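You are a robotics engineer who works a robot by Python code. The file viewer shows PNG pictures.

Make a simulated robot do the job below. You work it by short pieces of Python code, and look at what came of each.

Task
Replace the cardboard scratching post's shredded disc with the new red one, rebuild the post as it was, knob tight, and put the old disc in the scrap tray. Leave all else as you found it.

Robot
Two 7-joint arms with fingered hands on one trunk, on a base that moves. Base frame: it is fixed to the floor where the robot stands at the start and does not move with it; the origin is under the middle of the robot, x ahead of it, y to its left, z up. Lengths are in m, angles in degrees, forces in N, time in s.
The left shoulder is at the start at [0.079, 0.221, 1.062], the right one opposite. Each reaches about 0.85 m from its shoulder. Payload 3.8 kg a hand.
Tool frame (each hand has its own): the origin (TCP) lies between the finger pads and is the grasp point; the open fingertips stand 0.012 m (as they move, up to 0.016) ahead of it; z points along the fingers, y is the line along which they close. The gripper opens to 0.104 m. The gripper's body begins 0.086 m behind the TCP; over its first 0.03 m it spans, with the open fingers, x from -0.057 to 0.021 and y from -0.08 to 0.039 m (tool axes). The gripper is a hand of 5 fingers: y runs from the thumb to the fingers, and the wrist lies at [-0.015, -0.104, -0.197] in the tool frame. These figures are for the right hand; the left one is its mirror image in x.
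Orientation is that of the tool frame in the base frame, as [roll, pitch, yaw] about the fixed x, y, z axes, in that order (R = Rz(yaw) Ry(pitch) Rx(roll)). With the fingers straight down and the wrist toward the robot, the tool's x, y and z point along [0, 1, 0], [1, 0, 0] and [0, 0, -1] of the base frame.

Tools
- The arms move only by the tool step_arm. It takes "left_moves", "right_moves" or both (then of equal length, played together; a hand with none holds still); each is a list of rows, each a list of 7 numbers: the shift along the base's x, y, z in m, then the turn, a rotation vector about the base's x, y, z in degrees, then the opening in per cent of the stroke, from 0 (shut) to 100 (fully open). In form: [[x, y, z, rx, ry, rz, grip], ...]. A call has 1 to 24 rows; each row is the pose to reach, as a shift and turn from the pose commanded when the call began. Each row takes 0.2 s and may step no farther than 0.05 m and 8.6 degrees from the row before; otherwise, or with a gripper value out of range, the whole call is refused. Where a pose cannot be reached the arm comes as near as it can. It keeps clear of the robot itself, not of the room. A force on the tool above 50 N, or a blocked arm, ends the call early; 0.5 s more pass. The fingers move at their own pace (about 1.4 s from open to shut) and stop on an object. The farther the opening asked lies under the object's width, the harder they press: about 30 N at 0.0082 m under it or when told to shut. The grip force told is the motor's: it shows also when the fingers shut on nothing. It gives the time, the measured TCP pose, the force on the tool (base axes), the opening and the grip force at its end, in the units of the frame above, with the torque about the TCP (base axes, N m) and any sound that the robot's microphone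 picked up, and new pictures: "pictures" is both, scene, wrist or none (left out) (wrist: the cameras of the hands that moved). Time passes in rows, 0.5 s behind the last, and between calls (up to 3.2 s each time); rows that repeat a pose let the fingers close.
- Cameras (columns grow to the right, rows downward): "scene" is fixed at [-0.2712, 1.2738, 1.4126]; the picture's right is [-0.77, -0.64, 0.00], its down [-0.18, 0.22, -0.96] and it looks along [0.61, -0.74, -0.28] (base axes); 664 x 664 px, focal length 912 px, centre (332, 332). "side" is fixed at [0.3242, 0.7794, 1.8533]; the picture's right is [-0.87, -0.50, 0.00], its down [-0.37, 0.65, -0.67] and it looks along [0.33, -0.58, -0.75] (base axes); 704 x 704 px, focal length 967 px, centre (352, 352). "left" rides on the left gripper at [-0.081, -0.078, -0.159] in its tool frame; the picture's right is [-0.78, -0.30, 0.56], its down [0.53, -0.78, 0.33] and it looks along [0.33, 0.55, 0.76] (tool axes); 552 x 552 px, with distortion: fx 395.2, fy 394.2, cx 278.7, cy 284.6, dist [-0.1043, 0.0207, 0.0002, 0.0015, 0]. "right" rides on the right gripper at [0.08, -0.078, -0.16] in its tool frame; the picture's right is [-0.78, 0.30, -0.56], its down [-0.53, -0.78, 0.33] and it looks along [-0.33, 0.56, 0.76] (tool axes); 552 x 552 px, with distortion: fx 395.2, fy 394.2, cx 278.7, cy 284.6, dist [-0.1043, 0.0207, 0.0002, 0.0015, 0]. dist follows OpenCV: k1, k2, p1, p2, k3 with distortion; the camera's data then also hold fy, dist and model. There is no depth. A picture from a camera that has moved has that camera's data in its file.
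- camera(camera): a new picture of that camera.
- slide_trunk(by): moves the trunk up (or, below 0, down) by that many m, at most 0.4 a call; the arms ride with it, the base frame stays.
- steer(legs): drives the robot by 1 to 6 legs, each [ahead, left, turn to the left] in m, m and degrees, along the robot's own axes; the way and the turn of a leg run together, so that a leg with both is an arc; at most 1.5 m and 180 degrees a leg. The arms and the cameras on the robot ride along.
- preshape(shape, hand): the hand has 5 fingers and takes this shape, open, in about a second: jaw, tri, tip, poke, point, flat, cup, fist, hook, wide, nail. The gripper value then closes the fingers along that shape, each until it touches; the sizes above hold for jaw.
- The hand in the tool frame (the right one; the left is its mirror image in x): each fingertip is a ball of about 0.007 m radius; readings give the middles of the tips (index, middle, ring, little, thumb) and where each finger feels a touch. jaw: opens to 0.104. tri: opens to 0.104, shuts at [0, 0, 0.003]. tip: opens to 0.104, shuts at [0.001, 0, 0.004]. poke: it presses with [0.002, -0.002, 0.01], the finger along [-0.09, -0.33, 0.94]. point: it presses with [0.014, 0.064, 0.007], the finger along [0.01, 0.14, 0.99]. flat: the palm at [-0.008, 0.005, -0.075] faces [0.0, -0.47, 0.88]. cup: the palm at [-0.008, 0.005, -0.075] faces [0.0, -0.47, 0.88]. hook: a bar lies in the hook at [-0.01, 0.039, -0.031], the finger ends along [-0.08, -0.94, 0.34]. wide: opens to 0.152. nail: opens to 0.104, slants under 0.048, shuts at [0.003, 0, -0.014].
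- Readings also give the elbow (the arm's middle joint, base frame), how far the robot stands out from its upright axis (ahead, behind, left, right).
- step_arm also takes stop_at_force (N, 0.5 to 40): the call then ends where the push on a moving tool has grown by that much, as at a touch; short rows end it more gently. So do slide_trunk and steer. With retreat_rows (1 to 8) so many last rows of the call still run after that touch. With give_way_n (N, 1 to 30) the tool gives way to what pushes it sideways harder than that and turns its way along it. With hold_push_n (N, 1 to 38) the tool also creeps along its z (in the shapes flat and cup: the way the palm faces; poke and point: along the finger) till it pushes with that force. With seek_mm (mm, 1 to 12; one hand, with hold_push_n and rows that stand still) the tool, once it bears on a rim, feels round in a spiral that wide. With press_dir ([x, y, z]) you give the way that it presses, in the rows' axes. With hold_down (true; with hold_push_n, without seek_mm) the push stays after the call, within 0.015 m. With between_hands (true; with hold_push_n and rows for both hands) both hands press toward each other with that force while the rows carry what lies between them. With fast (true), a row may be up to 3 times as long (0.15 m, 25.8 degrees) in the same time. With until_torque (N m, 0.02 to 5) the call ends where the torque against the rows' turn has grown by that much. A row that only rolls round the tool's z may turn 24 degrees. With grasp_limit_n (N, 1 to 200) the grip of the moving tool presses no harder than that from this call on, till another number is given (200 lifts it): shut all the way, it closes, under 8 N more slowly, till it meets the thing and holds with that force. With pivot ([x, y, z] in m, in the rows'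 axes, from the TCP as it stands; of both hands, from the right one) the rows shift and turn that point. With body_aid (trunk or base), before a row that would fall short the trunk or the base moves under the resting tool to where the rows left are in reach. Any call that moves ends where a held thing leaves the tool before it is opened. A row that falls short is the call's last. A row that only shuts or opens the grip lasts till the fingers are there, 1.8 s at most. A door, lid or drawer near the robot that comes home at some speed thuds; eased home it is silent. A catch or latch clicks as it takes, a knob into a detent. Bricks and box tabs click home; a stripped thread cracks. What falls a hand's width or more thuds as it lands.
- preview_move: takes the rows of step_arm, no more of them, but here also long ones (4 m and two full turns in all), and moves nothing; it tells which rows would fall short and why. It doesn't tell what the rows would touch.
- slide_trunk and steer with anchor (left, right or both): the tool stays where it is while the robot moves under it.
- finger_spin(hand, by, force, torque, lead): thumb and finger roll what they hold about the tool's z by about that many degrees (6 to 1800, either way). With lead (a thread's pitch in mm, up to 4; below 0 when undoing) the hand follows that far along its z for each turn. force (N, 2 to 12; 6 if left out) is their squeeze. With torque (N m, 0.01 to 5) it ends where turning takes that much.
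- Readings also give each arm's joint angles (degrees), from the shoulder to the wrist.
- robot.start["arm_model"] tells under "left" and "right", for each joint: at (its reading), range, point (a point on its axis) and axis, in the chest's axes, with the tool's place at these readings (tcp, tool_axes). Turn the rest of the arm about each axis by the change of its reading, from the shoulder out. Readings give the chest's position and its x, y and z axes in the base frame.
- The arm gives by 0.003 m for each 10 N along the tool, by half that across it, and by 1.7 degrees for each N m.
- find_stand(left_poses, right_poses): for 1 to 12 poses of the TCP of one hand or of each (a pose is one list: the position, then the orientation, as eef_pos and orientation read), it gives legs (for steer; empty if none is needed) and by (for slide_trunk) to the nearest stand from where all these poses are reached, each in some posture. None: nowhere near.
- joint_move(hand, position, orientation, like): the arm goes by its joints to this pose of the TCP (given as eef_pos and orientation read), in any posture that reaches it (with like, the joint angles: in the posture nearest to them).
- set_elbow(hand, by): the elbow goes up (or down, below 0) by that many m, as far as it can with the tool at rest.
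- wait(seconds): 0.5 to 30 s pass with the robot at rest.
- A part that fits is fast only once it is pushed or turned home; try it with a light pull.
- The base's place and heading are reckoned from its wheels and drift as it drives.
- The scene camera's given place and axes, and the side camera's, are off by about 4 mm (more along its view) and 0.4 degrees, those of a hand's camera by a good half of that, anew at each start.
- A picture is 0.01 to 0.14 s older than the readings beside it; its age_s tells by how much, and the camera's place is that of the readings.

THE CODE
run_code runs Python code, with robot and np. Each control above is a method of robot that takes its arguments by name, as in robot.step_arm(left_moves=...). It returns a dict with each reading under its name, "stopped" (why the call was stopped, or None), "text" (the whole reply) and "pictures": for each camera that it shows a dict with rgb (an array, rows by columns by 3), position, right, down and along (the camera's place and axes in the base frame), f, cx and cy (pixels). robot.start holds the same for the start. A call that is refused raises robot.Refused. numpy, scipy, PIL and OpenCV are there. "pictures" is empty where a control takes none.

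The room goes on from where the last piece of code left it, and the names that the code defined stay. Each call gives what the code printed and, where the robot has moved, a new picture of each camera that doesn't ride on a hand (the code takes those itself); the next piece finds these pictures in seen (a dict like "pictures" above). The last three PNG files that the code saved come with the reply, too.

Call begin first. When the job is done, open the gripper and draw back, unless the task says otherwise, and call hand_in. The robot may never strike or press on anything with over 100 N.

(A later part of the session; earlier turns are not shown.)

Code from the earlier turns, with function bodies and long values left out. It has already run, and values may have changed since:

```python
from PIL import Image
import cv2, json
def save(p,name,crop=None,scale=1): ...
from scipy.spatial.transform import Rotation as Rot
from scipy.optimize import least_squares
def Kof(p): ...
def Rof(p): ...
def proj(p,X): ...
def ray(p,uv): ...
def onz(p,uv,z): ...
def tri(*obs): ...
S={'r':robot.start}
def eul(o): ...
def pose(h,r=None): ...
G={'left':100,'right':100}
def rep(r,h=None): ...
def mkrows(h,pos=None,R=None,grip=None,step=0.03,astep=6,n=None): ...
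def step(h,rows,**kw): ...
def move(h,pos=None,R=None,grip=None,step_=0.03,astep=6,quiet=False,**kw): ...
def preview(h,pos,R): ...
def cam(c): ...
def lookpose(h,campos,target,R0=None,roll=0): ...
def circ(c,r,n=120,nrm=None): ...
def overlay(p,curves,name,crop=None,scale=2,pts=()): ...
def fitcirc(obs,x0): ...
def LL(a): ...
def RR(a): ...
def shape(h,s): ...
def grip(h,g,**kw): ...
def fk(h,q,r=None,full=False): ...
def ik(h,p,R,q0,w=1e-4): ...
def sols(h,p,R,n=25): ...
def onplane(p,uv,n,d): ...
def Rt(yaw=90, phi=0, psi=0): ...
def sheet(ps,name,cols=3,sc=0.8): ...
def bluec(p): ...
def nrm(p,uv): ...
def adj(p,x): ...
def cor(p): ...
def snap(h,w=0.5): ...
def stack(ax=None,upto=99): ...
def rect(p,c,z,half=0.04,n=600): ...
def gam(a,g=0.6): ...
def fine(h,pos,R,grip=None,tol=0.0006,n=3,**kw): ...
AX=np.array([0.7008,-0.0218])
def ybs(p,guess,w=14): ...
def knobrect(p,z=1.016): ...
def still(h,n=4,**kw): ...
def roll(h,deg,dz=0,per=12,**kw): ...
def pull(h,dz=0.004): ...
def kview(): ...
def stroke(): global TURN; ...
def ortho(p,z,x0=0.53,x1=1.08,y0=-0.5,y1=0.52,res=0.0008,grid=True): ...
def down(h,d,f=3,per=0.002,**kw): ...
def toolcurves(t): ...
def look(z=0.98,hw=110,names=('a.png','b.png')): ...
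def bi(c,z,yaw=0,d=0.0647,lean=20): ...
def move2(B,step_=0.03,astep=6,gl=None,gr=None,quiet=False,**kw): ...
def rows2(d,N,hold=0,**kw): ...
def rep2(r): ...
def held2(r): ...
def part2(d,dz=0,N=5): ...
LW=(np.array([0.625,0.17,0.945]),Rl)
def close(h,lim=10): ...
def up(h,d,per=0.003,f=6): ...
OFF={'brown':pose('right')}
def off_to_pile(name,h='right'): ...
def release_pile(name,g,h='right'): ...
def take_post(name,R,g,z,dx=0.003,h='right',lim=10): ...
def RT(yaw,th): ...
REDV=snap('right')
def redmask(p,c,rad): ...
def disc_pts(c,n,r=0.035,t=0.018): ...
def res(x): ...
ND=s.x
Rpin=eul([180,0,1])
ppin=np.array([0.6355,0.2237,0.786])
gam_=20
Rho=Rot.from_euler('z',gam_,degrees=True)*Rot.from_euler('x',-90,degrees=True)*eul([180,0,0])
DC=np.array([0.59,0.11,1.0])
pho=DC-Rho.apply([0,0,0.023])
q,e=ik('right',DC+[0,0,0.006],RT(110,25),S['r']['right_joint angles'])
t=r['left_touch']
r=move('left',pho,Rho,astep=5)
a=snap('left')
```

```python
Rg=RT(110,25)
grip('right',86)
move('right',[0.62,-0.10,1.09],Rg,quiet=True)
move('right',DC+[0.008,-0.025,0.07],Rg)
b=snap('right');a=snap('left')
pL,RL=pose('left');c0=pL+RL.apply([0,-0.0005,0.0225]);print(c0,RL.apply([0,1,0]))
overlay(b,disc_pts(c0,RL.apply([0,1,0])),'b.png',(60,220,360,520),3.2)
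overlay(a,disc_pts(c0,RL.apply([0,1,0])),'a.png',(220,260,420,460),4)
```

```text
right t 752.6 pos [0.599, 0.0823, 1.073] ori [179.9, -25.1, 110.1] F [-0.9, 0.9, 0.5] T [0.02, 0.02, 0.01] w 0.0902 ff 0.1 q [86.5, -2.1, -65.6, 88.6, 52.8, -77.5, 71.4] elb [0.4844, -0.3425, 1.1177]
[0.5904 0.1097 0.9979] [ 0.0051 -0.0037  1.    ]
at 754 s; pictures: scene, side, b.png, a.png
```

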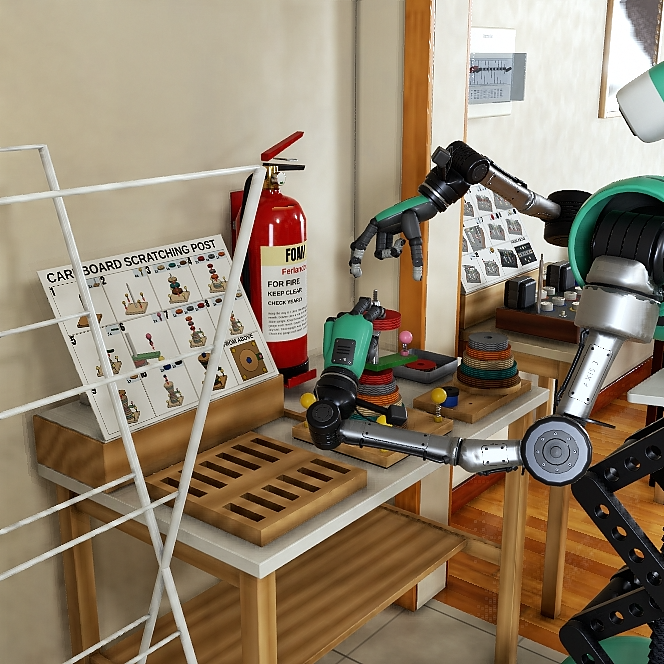

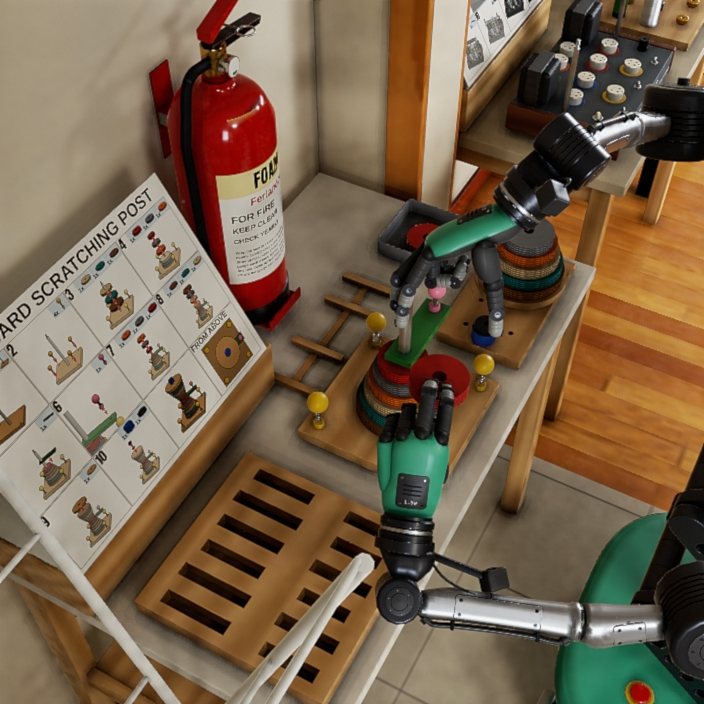

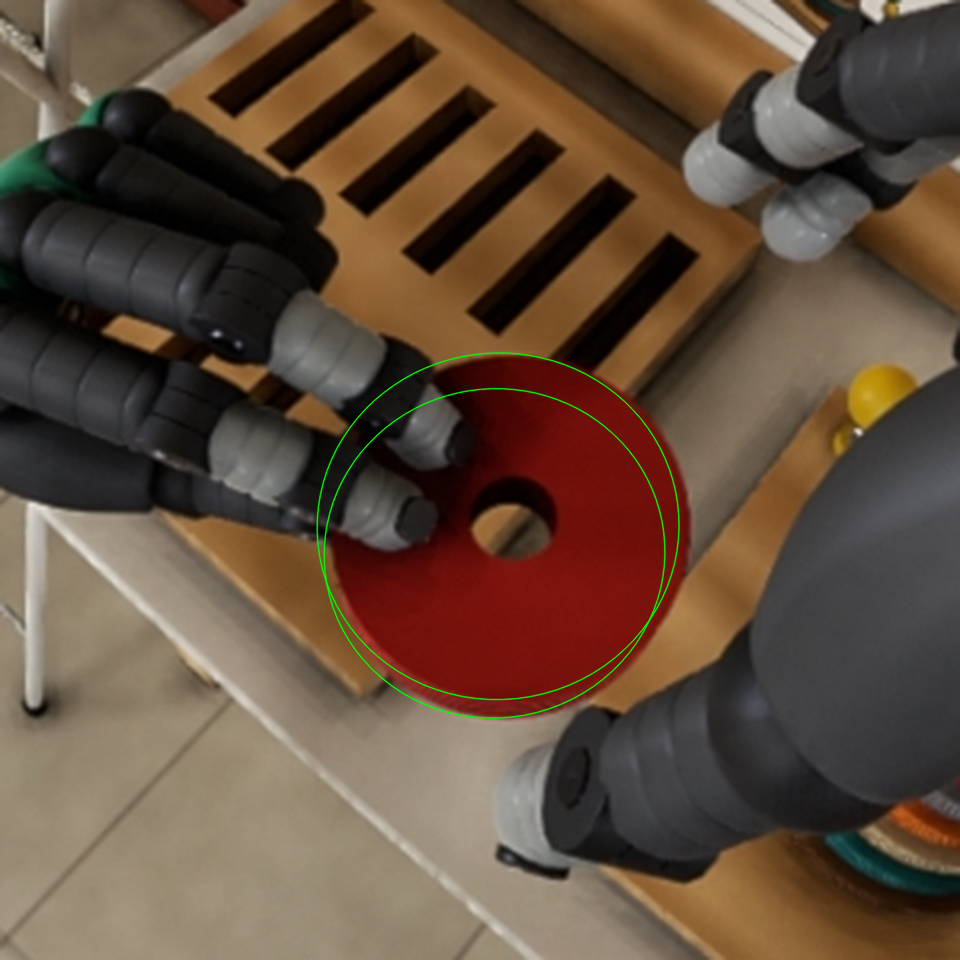

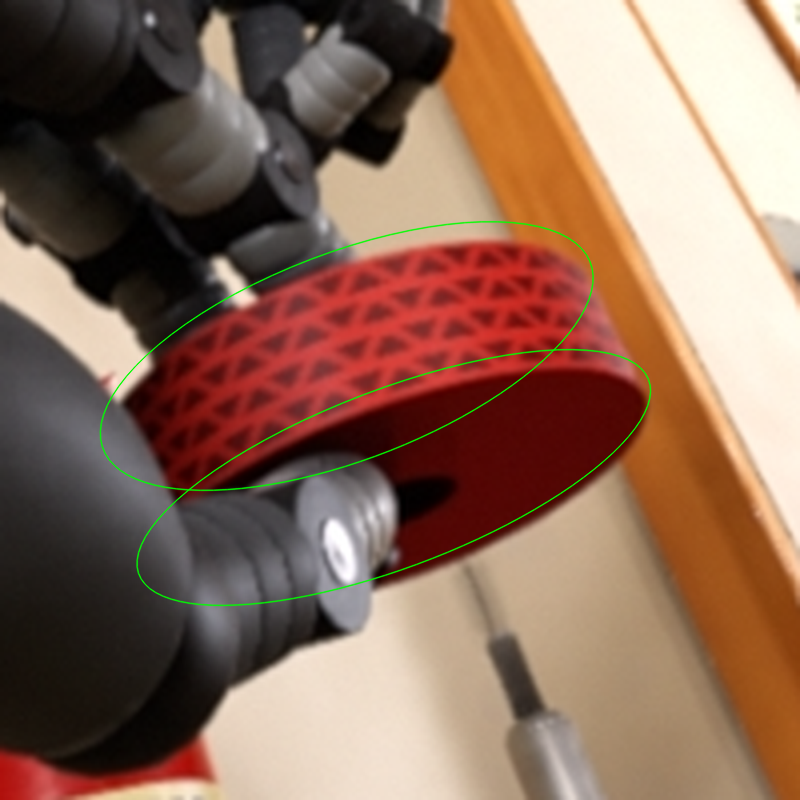

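```python
def fitdisc(obs,c,n,r=0.035,fixn=False,t=0.018):
    # obs: (pic, face(0 bottom,1 top), radius or None, points)
    n=np.array(n,float)
    def res(x):
        nn=n+[x[3],x[4],0];nn=nn/np.linalg.norm(nn);o=[]
        for p,f,rr,pts in obs:
            uv=proj(p,circ(x[:3]+(f-0.5)*t*nn,rr or r,1500,nn))
            o+= [np.min(np.linalg.norm(uv-q,axis=1)) for q in pts]
        return np.r_[o,x[3:]*(1000 if fixn else 10)]
    s=least_squares(res,np.r_[c,0.001,0.001],x_scale=[1e-3]*3+[.02,.02],method='lm',diff_step=1e-4)
    nn=n+[s.x[3],s.x[4],0];return s.x[:3],nn/np.linalg.norm(nn),np.round(s.fun,1)
A_=lambda q:np.array(q)/4+[220,260];B_=lambda q:np.array(q)/3.2+[60,220]
c1,n1,e=fitdisc([(a,1,None,A_([(130,397),(250,305),(400,253),(500,241),(560,250)])),(a,0,None,A_([(190,487),(300,428),(450,380),(560,367),(630,378),(647,400),(610,465),(500,540),(400,587)])),(b,1,None,B_([(450,363),(530,355),(620,385),(680,470),(690,540),(655,625),(590,680),(500,698),(400,670),(345,600)]))],c0+[0.001,-0.002,-0.001],[0,0,1.]);print(c1,n1,e)
print(onz(b,B_((513,518)),c1[2]+0.009))
print('red grasp rel',OFF['red'][0]-np.r_[AX,0.870])
```

```text
[0.5922 0.1083 0.997 ] [-0.0041 -0.025   0.9997] [ 2.   1.3  1.3  0.7  0.1  2.   1.2  0.5  0.1  0.2  0.6  1.5  0.6  1.1  0.3  0.6  0.9  0.1  0.5  0.4  0.2  0.3  1.6  0.5 -0.  -0.3]
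[0.5917 0.1076 1.006 ]
red grasp rel [ 0.0008 -0.0005  0.0058]
at 754 s; pictures: none, as the robot has not moved
```

```python
c1=np.array([0.5919,0.1078,0.997]);hdir=Rg.apply([1,0,0])*[1,1,0];hdir/=np.linalg.norm(hdir)
tg=c1-0.001*hdir+[0,0,0.005]
move('right',tg-0.012*hdir+[0,0,0.03],Rg,step_=0.01,stop_at_force=3)
move('right',tg,Rg,step_=0.004,stop_at_force=3)
fine('right',tg,Rg,stop_at_force=3);rep(S['r'],'right')
b=snap('right');a=snap('left')
r=close('right',10);print(r['left_mean force'],r['left_touch'])
b2=snap('right');a2=snap('left')
sheet([a,b,a2,b2],'a.png',2,1.1)
```

```text
right t 755.7 pos [0.5968, 0.0962, 1.0317] ori [179.9, -25.1, 110.1] F [-0.4, 0.1, 0.1] T [-0.02, -0.02, -0.03] w 0.0902 ff 0.1 q [85.3, -1.7, -71.8, 88.2, 51.3, -72.0, 74.3] elb [0.4831, -0.3436, 1.1101]
right t 757.7 pos [0.5895, 0.1067, 0.9988] ori [179.9, -25.1, 110.1] F [0.1, 0.3, -0.4] T [-0.01, 0.03, 0.01] w 0.0902 ff 0.1 q [88.7, -1.5, -80.4, 87.4, 52.9, -65.1, 79.9] elb [0.4858, -0.3457, 1.1214]
right t 759.5 pos [0.5921, 0.1068, 1.0009] ori [179.8, -24.9, 110.2] F [-0.9, 0.0, 0.2] T [0.0, -0.02, -0.03] w 0.0902 ff 0.1 q [90.1, -1.4, -81.6, 87.1, 54.1, -64.2, 80.4] elb [0.4826, -0.3423, 1.1304]
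closed [0.5923, 0.1068, 1.001] 0.0634 9.4 [0.87, 0.39, -0.1] [[0.0079, 0.0343, 0.0039], [-0.007, 0.0346, 0.0044], None, None, [-0.0004, -0.034, 0.0024]] None
[-0.72, -0.47, 0.1] [[-0.0099, 0.0077, 0.0041], [0.0087, 0.0081, 0.0033], None, None, [-0.0003, -0.0103, 0.0035]]
at 765 s; pictures: scene, side, a.png
```

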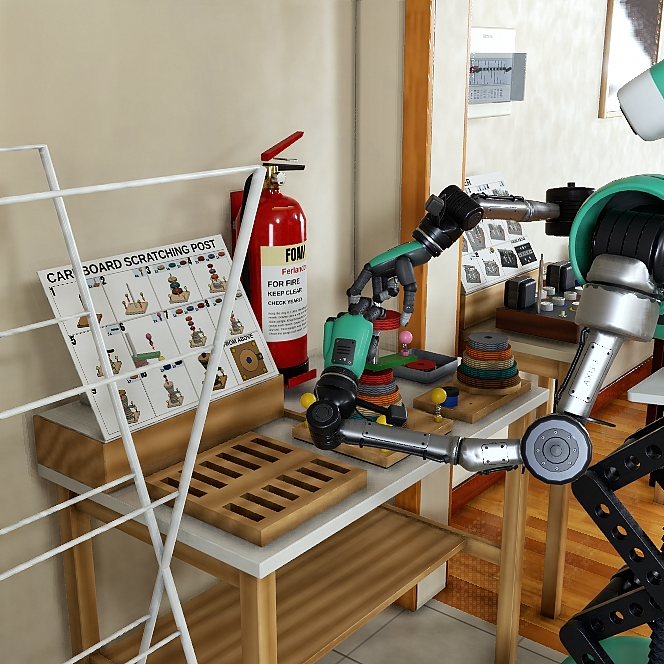

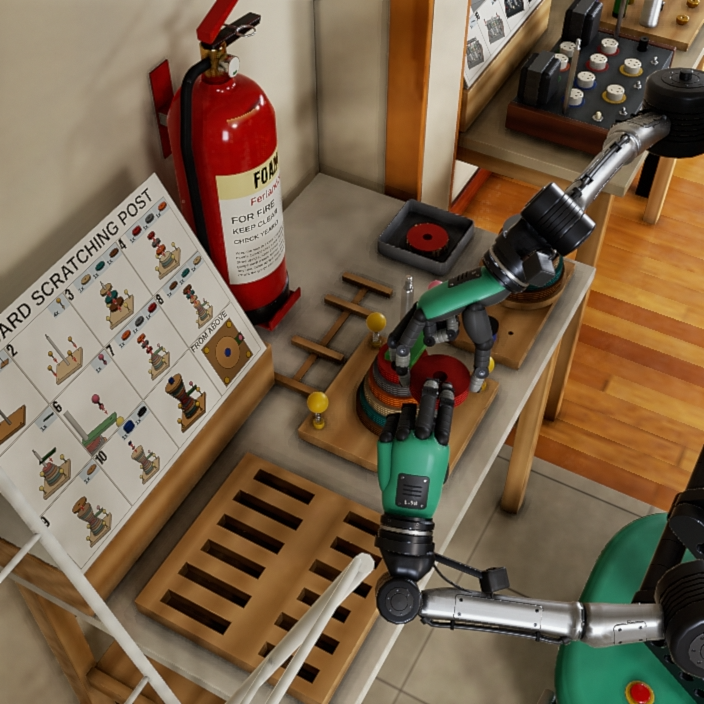

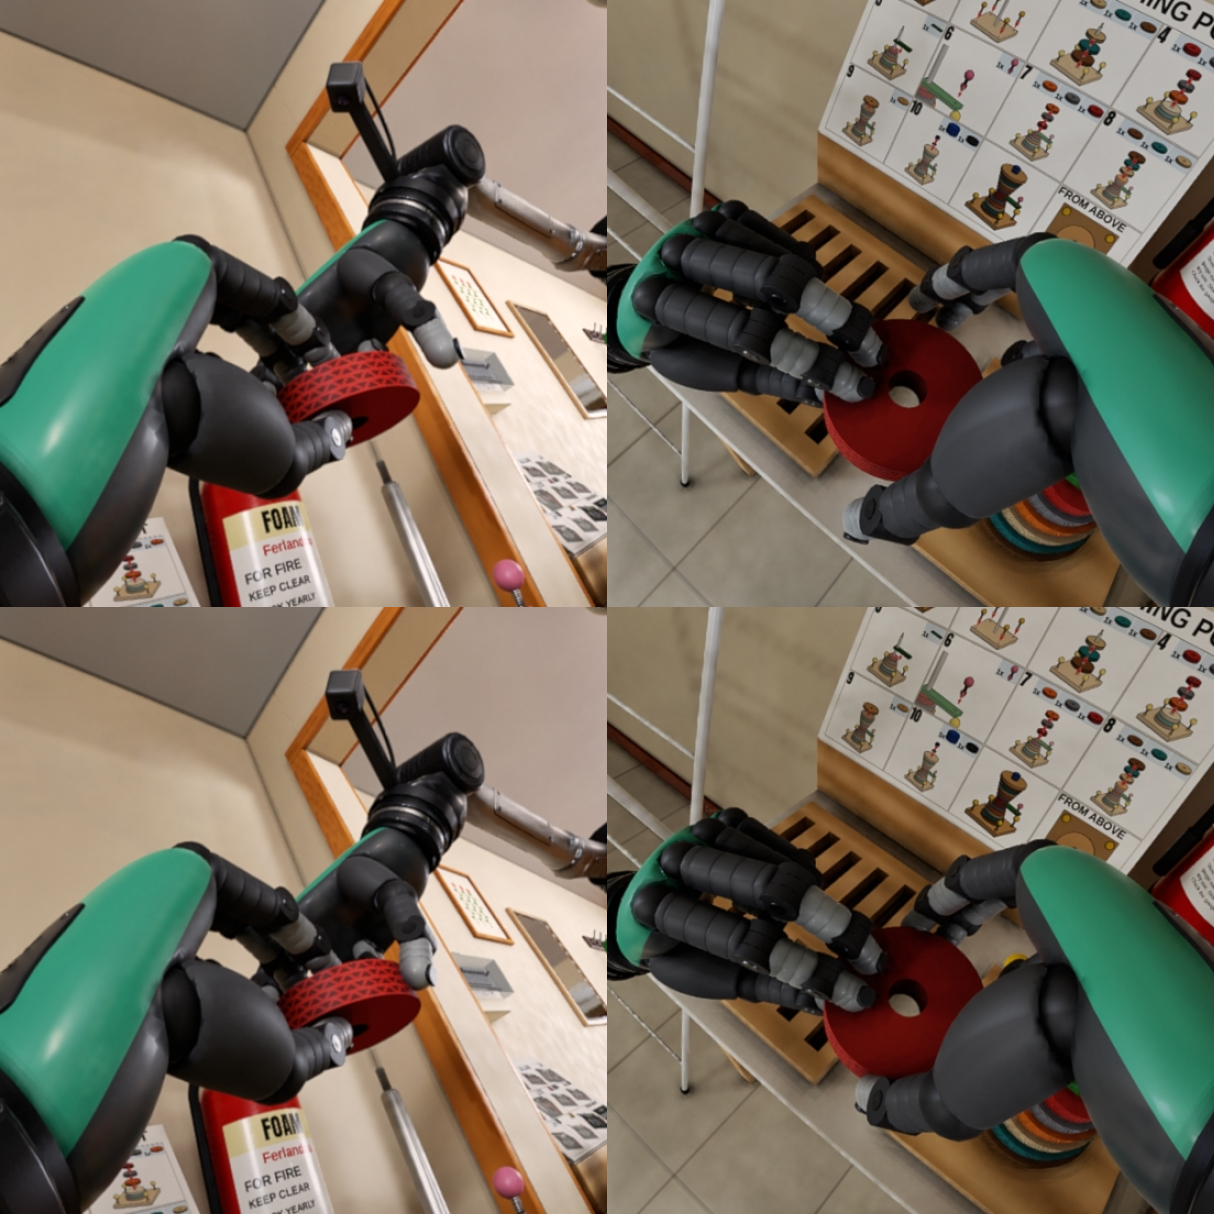

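```python
grip('left',34)
pL,RL=pose('left')
move('left',pL+RL.apply([0,0,-0.045]),RL,step_=0.008,stop_at_force=4)
r=still('right');print(r['right_touch'],r['right_finger_force'])
move('right',[0.63,0.04,1.05],RT(105,25),step_=0.02,quiet=True)
Rr_=RT(100,25)
move('right',[*AX,1.045],Rr_,step_=0.02,quiet=True)
move('left',[0.61,0.17,0.99],Rot.from_euler('z',15,degrees=True)*Rot.from_euler('x',-60,degrees=True)*Rpin,astep=5)
move('left',*LW)
fine('right',np.r_[AX,1.034],Rr_)
b=snap('right');a=snap('left')
def incam(p,h):
    q=dict(p);pt,R_=p['tcp'];q['position']=R_.inv().apply(p['position']-pt);M=Rof(p)@R_.as_matrix();q['right'],q['down'],q['along']=M;return q
crop=(180,270,370,460)
im=np.hstack([cv2.resize(gam(x['rgb'],0.7)[crop[1]:crop[3],crop[0]:crop[2]],None,fx=4,fy=4,interpolation=cv2.INTER_CUBIC) for x in (REDV,b)])
Image.fromarray(im).save('b.png')
uv=proj(a,[*AX,1.01])[0].astype(int);save(gam(a['rgb'],0.7),'a.png',(uv[0]-80,uv[1]-80,uv[0]+80,uv[1]+80),5)
rep(S['r'],'right')
```

```text
left t 769.0 pos [0.5683, 0.1736, 0.998] ori [90.3, 0.2, 20.1] F [-0.9, -0.3, 0.2] T [0.02, 0.01, 0.02] w 0.0331 ff 0.1 q [10.3, 23.2, 28.8, 80.0, 146.2, -95.6, -80.3] elb [0.2369, 0.1916, 0.9036]
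[[0.0064, 0.0338, 0.0046], [-0.0071, 0.0339, 0.0036], None, None, [0.0005, -0.0347, 0.0031]] 10.0
left t 774.7 pos [0.6102, 0.1709, 0.9907] ori [119.9, 0.7, 15.4] F [0.4, 0.2, -1.2] T [0.01, 0.0, 0.01] w 0.0331 ff 0.0 q [20.0, 38.5, 18.1, 77.4, 129.9, -95.3, -75.6] elb [0.2728, 0.2499, 0.95]
left t 776.6 pos [0.624, 0.1693, 0.9446] ori [142.7, 33.5, 25.5] F [0.7, 0.1, -0.1] T [0.0, 0.02, 0.01] w 0.0331 ff 0.1 q [25.4, 47.8, 3.1, 73.6, 120.8, -89.7, -46.3] elb [0.2829, 0.2791, 0.9862]
right t 779.5 pos [0.7011, -0.0219, 1.0332] ori [179.8, -24.7, 100.3] F [0.1, 0.1, -0.7] T [0.02, -0.01, -0.03] w 0.0645 ff 10.2 q [92.0, 15.2, -76.4, 87.7, 60.4, -65.1, 72.4] elb [0.4819, -0.4273, 1.1442]
at 779 s; pictures: scene, side, b.png, a.png
```

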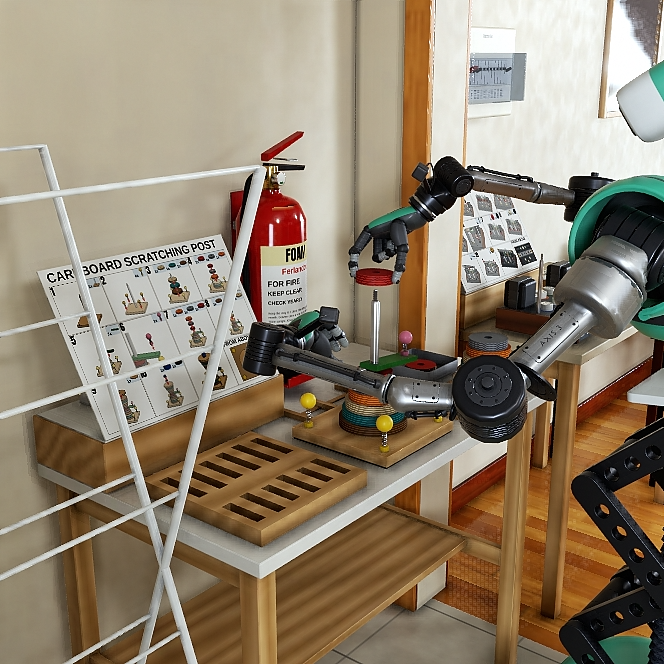

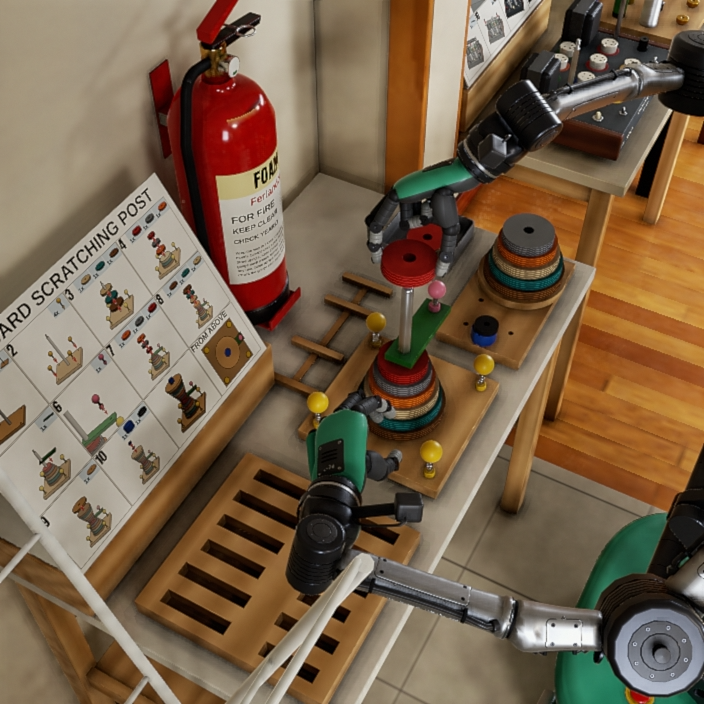

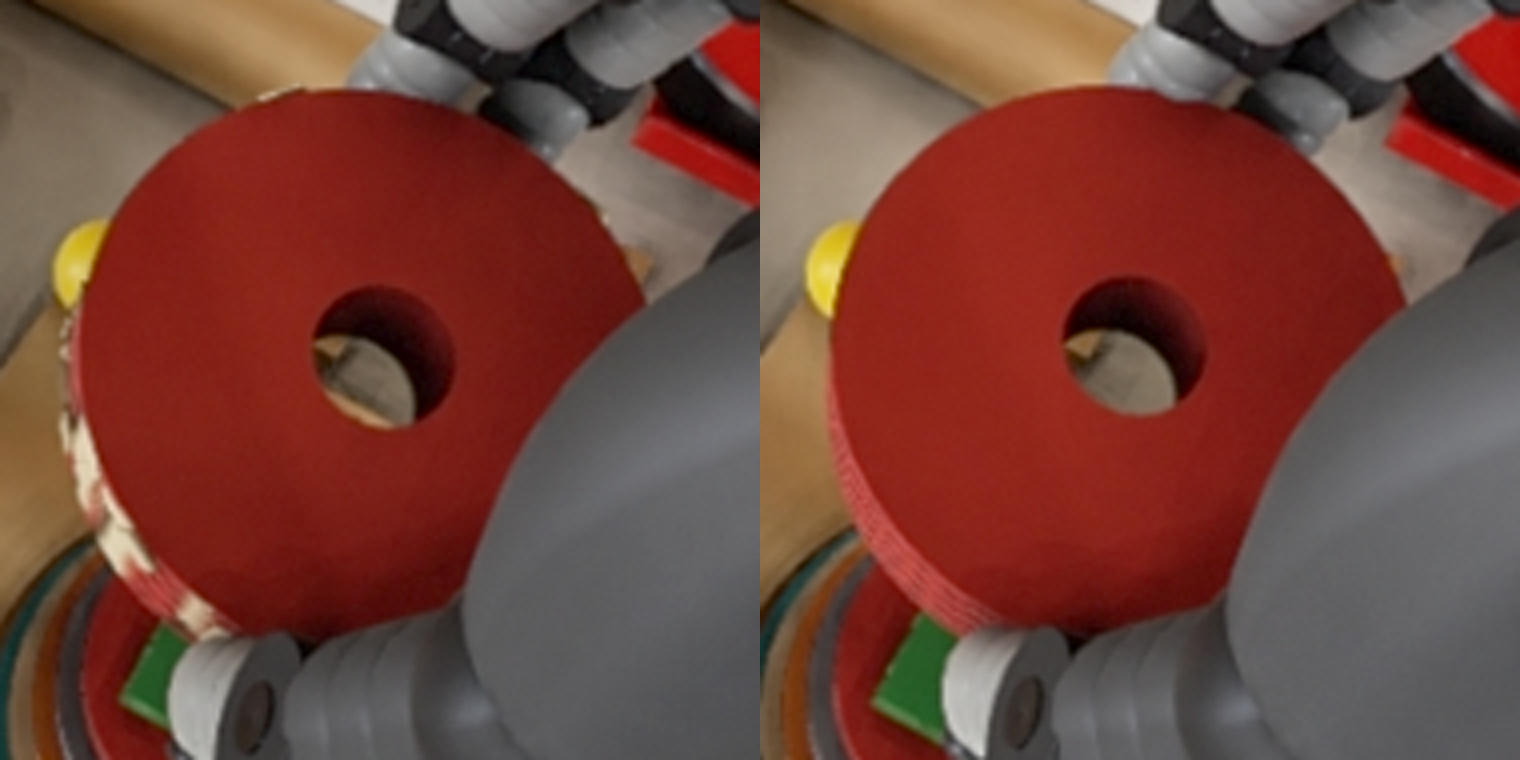

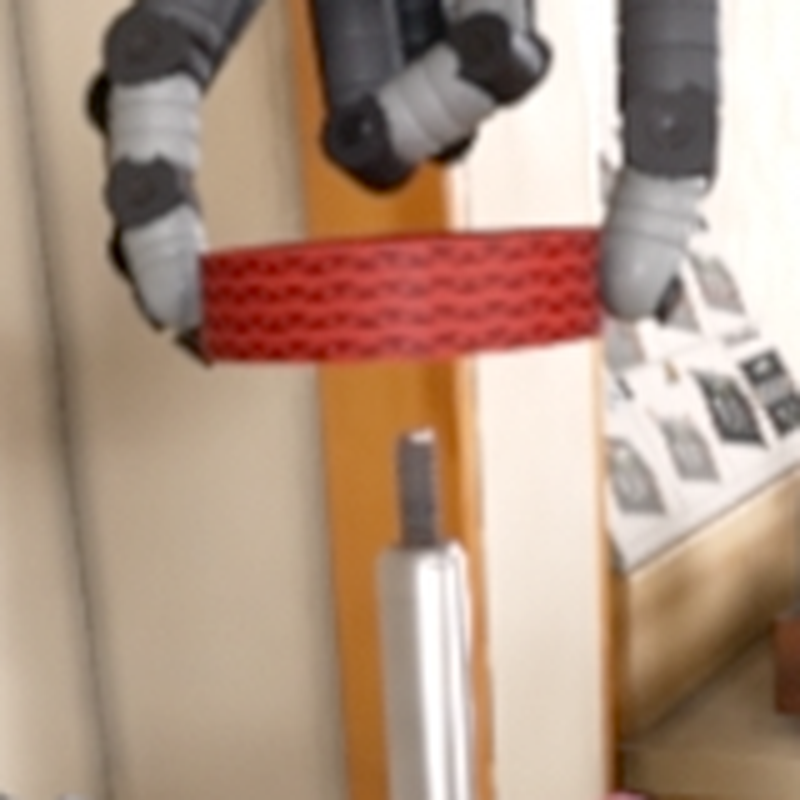

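```python
from scipy.ndimage import map_coordinates, gaussian_filter
def edgefit(views,c,n,r,rh=0.0088,t=0.018,its=(6,4,2.5,2),fixn=False,show=None):
    # views: pictures; fits top rim, top hole and the near bottom rim / far bottom hole edge
    x=np.r_[c,np.array(n[:2])/n[2],r,rh]; x0=x.copy()
    th=np.linspace(0,2*np.pi,72,endpoint=False)
    def model(x):
        nn=np.array([x[3],x[4],1]);nn/=np.linalg.norm(nn);u=np.cross([0,1,0],nn);u/=np.linalg.norm(u);v=np.cross(nn,u)
        d=np.outer(np.cos(th),u)+np.outer(np.sin(th),v)
        return [x[:3]+s*t/2*nn+rr*d for s,rr in [(1,x[5]),(-1,x[5]),(1,x[6]),(-1,x[6])]],d,nn
    ims=[gaussian_filter((p['rgb']/255.)**0.6,(0.7,0.7,0)) for p in views]
    for w in its:
        Cs,d,nn=model(x);obs=[]
        for vi,p in enumerate(views):
            top=(p['position']-x[:3])@nn; steep=top/np.linalg.norm(p['position']-x[:3])
            for k,C in enumerate(Cs):
                V=p['position']-C; face=np.sum(V*d,1)
                if k==0: vis=np.ones(len(th),bool) if steep>0.5 else face<0
                elif k==1: vis=face>0
                elif k==2: vis=np.full(len(th),steep>0.5)
                else:
                    Q=C+V*(t/(V@nn))[:,None]; vis=(np.linalg.norm(Q-(x[:3]+t/2*nn),axis=1)<x[6]*0.85)&(steep>0.5)
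                uv=proj(p,C);tg=np.roll(uv,-1,0)-np.roll(uv,1,0);nr=np.stack([tg[:,1],-tg[:,0]],1);nr/=np.linalg.norm(nr,axis=1)[:,None]
                ss=np.arange(-w,w+0.01,0.25)
                for i in np.nonzero(vis)[0]:
                    pts=uv[i]+np.outer(ss,nr[i])
                    if pts.min()<2 or pts.max()>549: continue
                    val=np.stack([map_coordinates(ims[vi][...,ch],[pts[:,1]-0.5,pts[:,0]-0.5],order=1) for ch in range(3)],1)
                    g=np.linalg.norm(val[4:]-val[:-4],axis=1);j=np.argmax(g)
                    if g[j]>0.035 and 0<j<len(g)-1: obs.append((vi,k,i,pts[j+2],nr[i]))
        def res(x):
            Cs,_,_=model(x);U=[[proj(p,C) for C in Cs] for p in views]
            return np.r_[[(U[vi][k][i]-q)@nr for vi,k,i,q,nr in obs],(x[3:5]-x0[3:5])*(3000 if fixn else 10),(x[5:]-x0[5:])*[5000,1000]]
        s=least_squares(res,x,x_scale=[1e-3]*3+[.02,.02,1e-3,1e-3],loss='cauchy',f_scale=0.6);x=s.x
    Cs,d,nn=model(x)
    if show:
        out=[]
        for p in views:
            uv=proj(p,Cs[0]);m=uv.mean(0);hw=int(max(np.ptp(uv,axis=0))*0.62);cr=(int(m[0])-hw,int(m[1])-hw,int(m[0])+hw,int(m[1])+hw)
            q=dict(p);q['rgb']=gam(p['rgb'],0.7);overlay(q,[np.vstack([C,C[:1]]) for C in Cs],'/tmp/t.bmp',cr,700/(2*hw));out.append(np.array(Image.open('/tmp/t.bmp').resize((700,700))))
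        Image.fromarray(np.hstack(out)).save(show)
    return x[:3],nn,x[5],x[6],len(obs),np.median(np.abs(s.fun))
print('old',edgefit([REDV],REDV['tcp'][0]-[0.0008,-0.0005,0.0058],[0,0,1],0.035,show='a.png'),REDV['tcp'][0])
F=edgefit([b,a],b['tcp'][0]-[0,-0.001,0.005],[0,0,1],0.035,show='b.png');print('new',F,b['tcp'][0])
print('stud from left',onz(a,((uv[0]-80+418/5),(uv[1]-80+432/5)),1.0058),proj(a,[*AX,1.0058]),((uv[0]-80+418/5),(uv[1]-80+432/5)))
```

```text
old (array([ 0.7025, -0.0209,  1.0234]), array([ 0.0134, -0.1076,  0.9941]), np.float64(0.036923903825268535), np.float64(0.008979149474981303), 151, np.float64(0.23487141994502048)) [ 0.6995 -0.0203  1.0356]
new (array([ 0.7   , -0.0193,  1.0297]), array([-0.0016, -0.0414,  0.9991]), np.float64(0.034970553486487005), np.float64(0.008580132649932425), 222, np.float64(0.2855986589054148)) [ 0.7011 -0.0219  1.0333]
stud from left [ 0.6963 -0.0174  1.0058] [[315.2456 165.6396]] (np.float64(317.6), np.float64(166.4))
at 779 s; pictures: a.png, b.png
```

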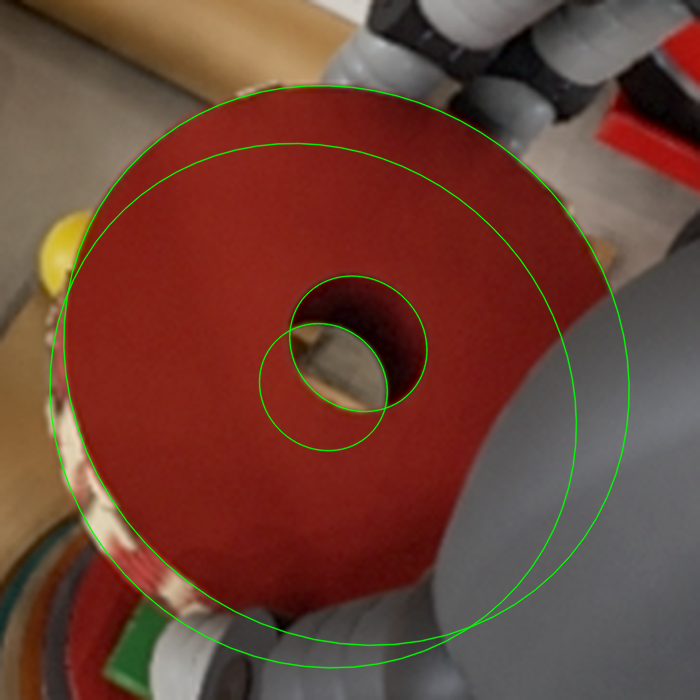

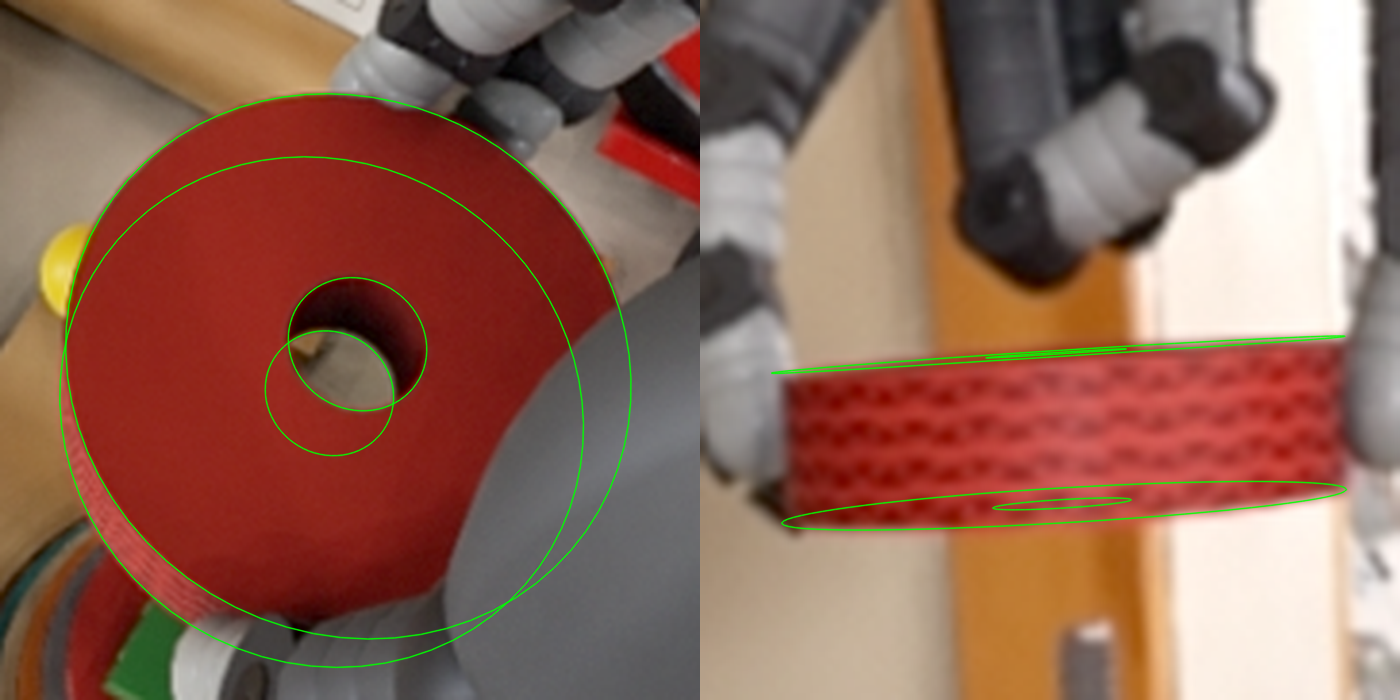

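```python
def level(h,c,n,frac=1.0,ax=None):
    ax=AX if ax is None else ax
    p,R=pose(h); k=np.cross(n,[0,0,1.]); D=Rot.from_rotvec(k*frac)
    return np.r_[ax,c[2]]+D.apply(p-c),D*R
def sink(h,z,f=3,per=0.002,seg=0.03):
    while pose(h)[0][2]>z+0.0008:
        d=min(seg,pose(h)[0][2]-z);N=int(np.ceil(d/per))
        r=step(h,[[0,0,-d*(i+1)/N,0,0,0,G[h]] for i in range(N)]+[[0,0,-d,0,0,0,G[h]]]*3,stop_at_force=f)
        F_=np.array(r.get(h+'_mean force',r[h+'_wrist_force']));print(' z',r[h+'_eef_pos'],F_,r[h+'_torque'],'STOP' if r['stopped'] else '')
        if r['stopped']: return r
        if np.hypot(*F_[:2])>1.5:
            s_=np.clip(F_[:2]*0.0003,-0.001,0.001);step(h,[[s_[0],s_[1],0,0,0,0,G[h]]])
    return r
p_,R_=level('right',F[0],F[1],ax=AX+[-0.0005,0])
fine('right',p_,R_);rep(S['r'],'right')
r=sink('right',0.975,seg=0.02)
print(r['right_touch'])
a,b=look(0.98,hw=90)
```

```text
right t 781.0 pos [0.7011, -0.0255, 1.0325] ori [-179.5, -22.6, 99.8] F [0.4, 0.2, 0.8] T [0.01, -0.03, 0.03] w 0.0645 ff 9.8 q [92.8, 14.6, -76.7, 86.7, 61.0, -66.9, 71.2] elb [0.4855, -0.4252, 1.1452]
 z [0.7014, -0.0253, 1.013] [ 0.32 -0.21  0.22] [0.03, 0.0, -0.01] 
 z [0.7006, -0.0252, 0.9957] [0.2 1.3 1.4] [0.05, 0.04, 0.0] STOP
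[[0.0077, 0.0338, 0.0036], [-0.0069, 0.0342, 0.0054], None, None, [-0.0003, -0.0348, 0.0022]]
at 787 s; pictures: scene, side, a.png, b.png
```

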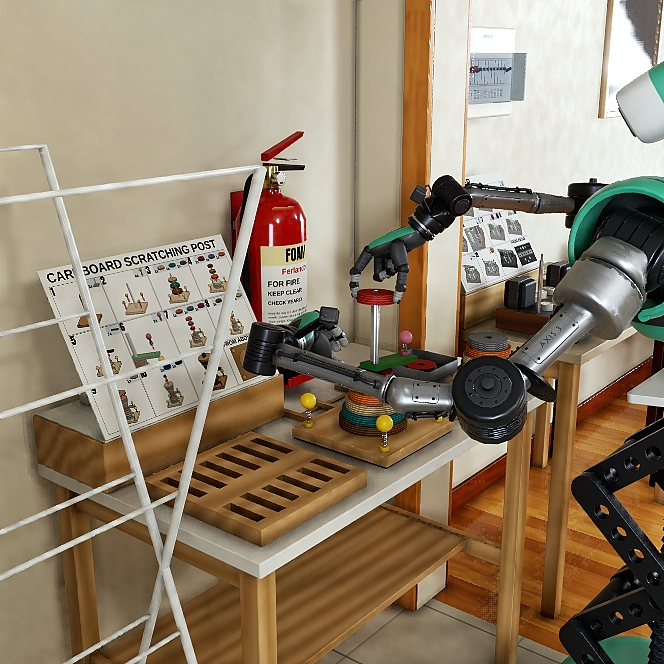

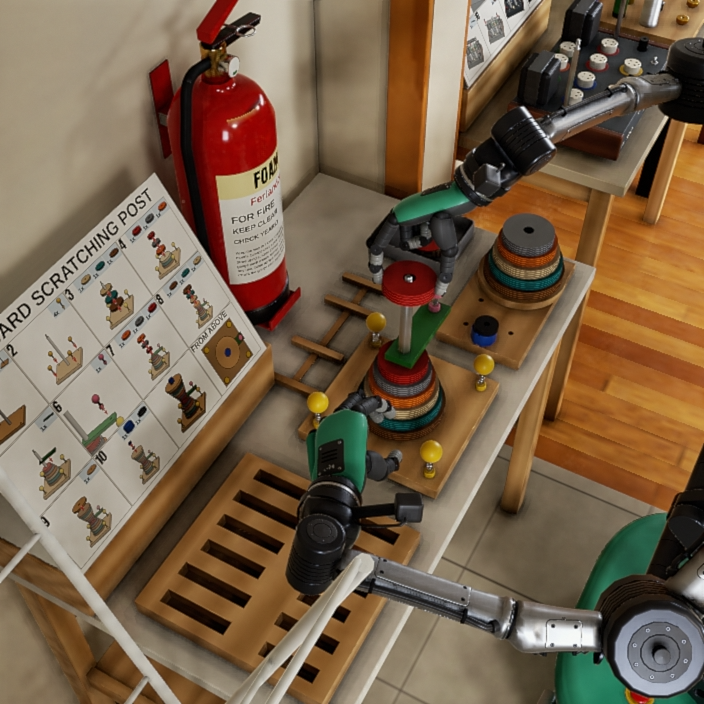

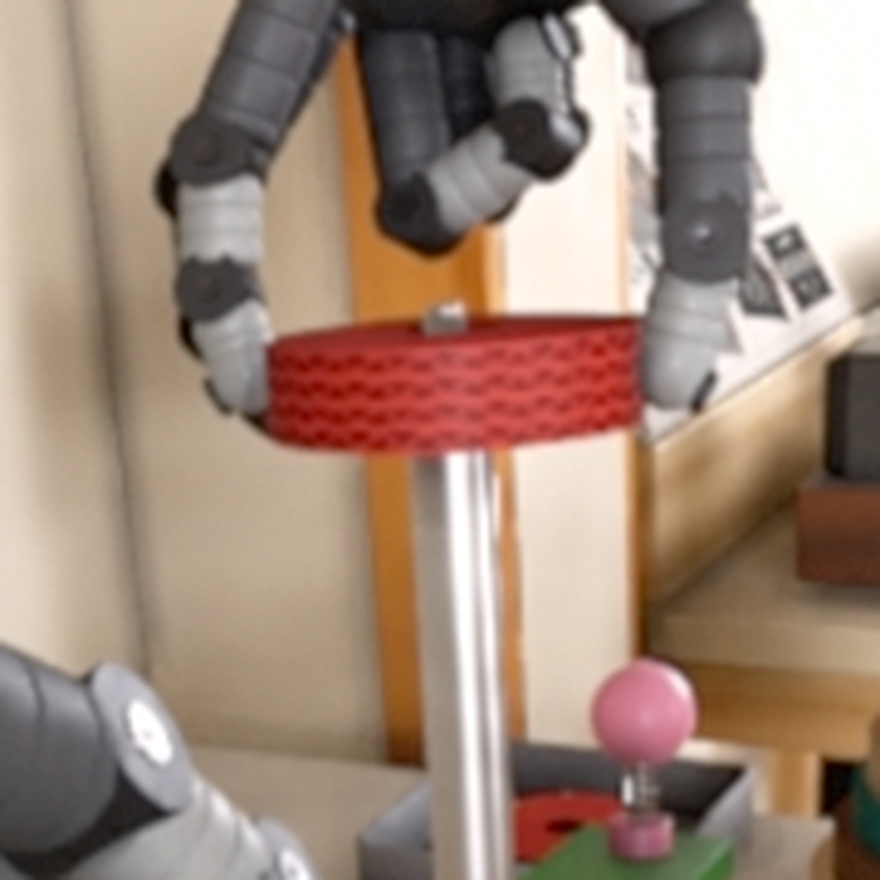

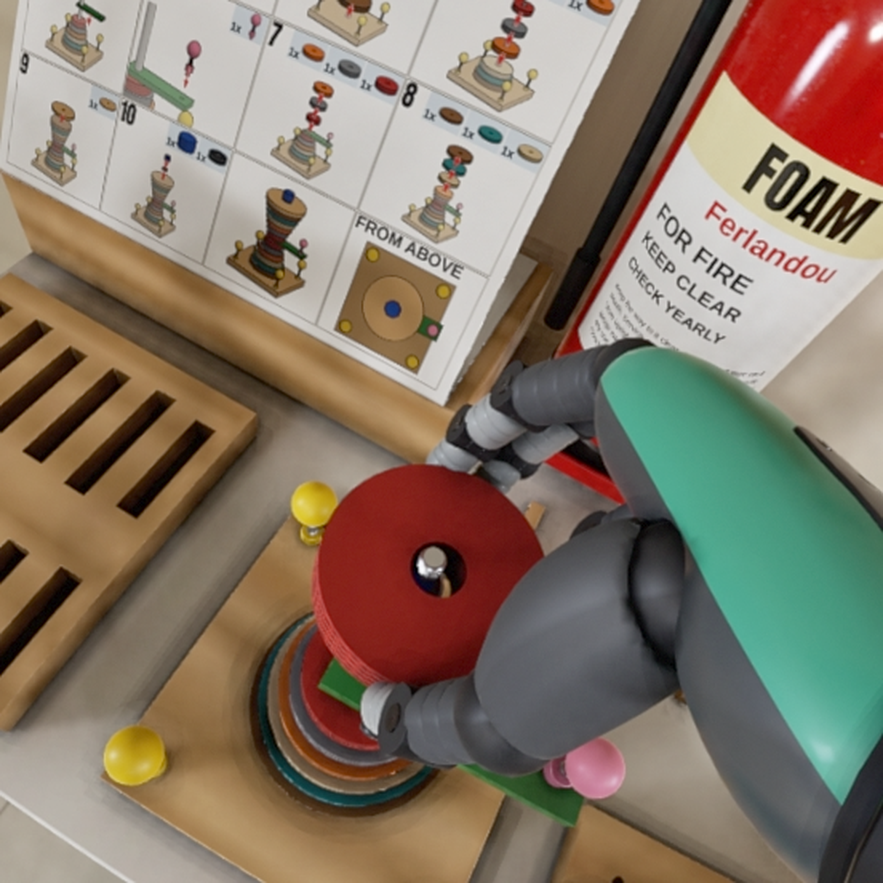

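```python
F=edgefit([b],b['tcp'][0]+[-0.001,0.003,-0.0036],[0,0,1],0.035,fixn=True);print(F)
st=onz(b,(432/1.6,558/1.6),1.0058);print('stud',st,'hole',onz(b,(438.5/1.6,570/1.6),b['tcp'][0][2]+0.0054))
step('right',[[0,0.0022,0.001,0,0,0,0]]*2)
r=sink('right',0.975,seg=0.012)
```

```text
(array([ 0.6998, -0.0245,  0.9952]), array([ 0., -0.,  1.]), np.float64(0.034967707913135124), np.float64(0.007952827986874087), 113, np.float64(0.397885693816086))
stud [ 0.7012 -0.0209  1.0058] hole [ 0.7011 -0.0242  1.0011]
 z [0.7014, -0.0235, 0.9852] [0.42 0.09 0.14] [-0.01, 0.01, -0.01] 
 z [0.7008, -0.0243, 0.9748] [1.49 1.9  0.73] [0.03, -0.01, -0.04]
at 792 s; pictures: scene, side
```

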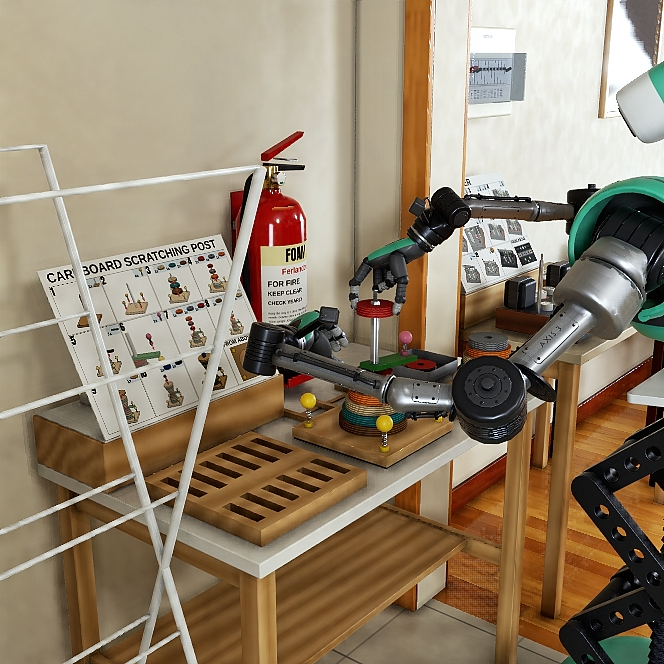

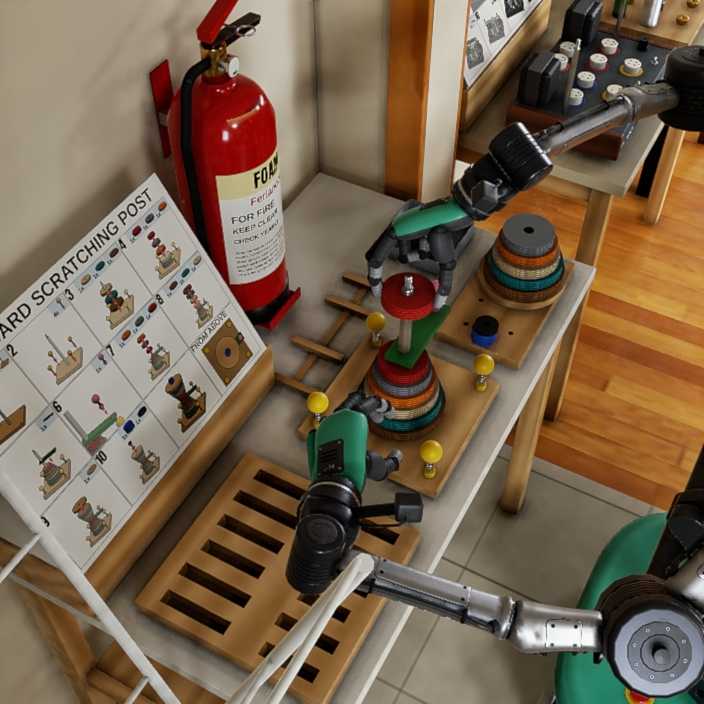

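```python
r=sink('right',0.868,seg=0.02,f=3.5)
print(r['right_touch'])
a,b=look(0.90,hw=100)
```

```text
z [0.7004, -0.0228, 0.9561] [ 0.07 -0.3  -0.12] [-0.03, 0.02, 0.0] 
 z [0.7005, -0.0238, 0.9347] [ 0.14  0.3  -0.23] [0.0, -0.01, 0.01] 
 z [0.7016, -0.0236, 0.9144] [-0.15 -0.34 -0.05] [-0.01, -0.02, 0.0] 
 z [0.7009, -0.023, 0.8935] [-0.13 -0.19 -0.08] [0.02, -0.01, -0.01] 
 z [0.7014, -0.0232, 0.8761] [0.26 0.37 0.11] [0.01, -0.01, 0.0] 
 z [0.7006, -0.0229, 0.875] [-0.6  0.   2.5] [0.02, -0.02, 0.01] STOP
[[0.0078, 0.0333, 0.0033], [-0.007, 0.0346, 0.0045], None, None, [0.0001, -0.0349, 0.003]]
at 808 s; pictures: scene, side, a.png, b.png
```

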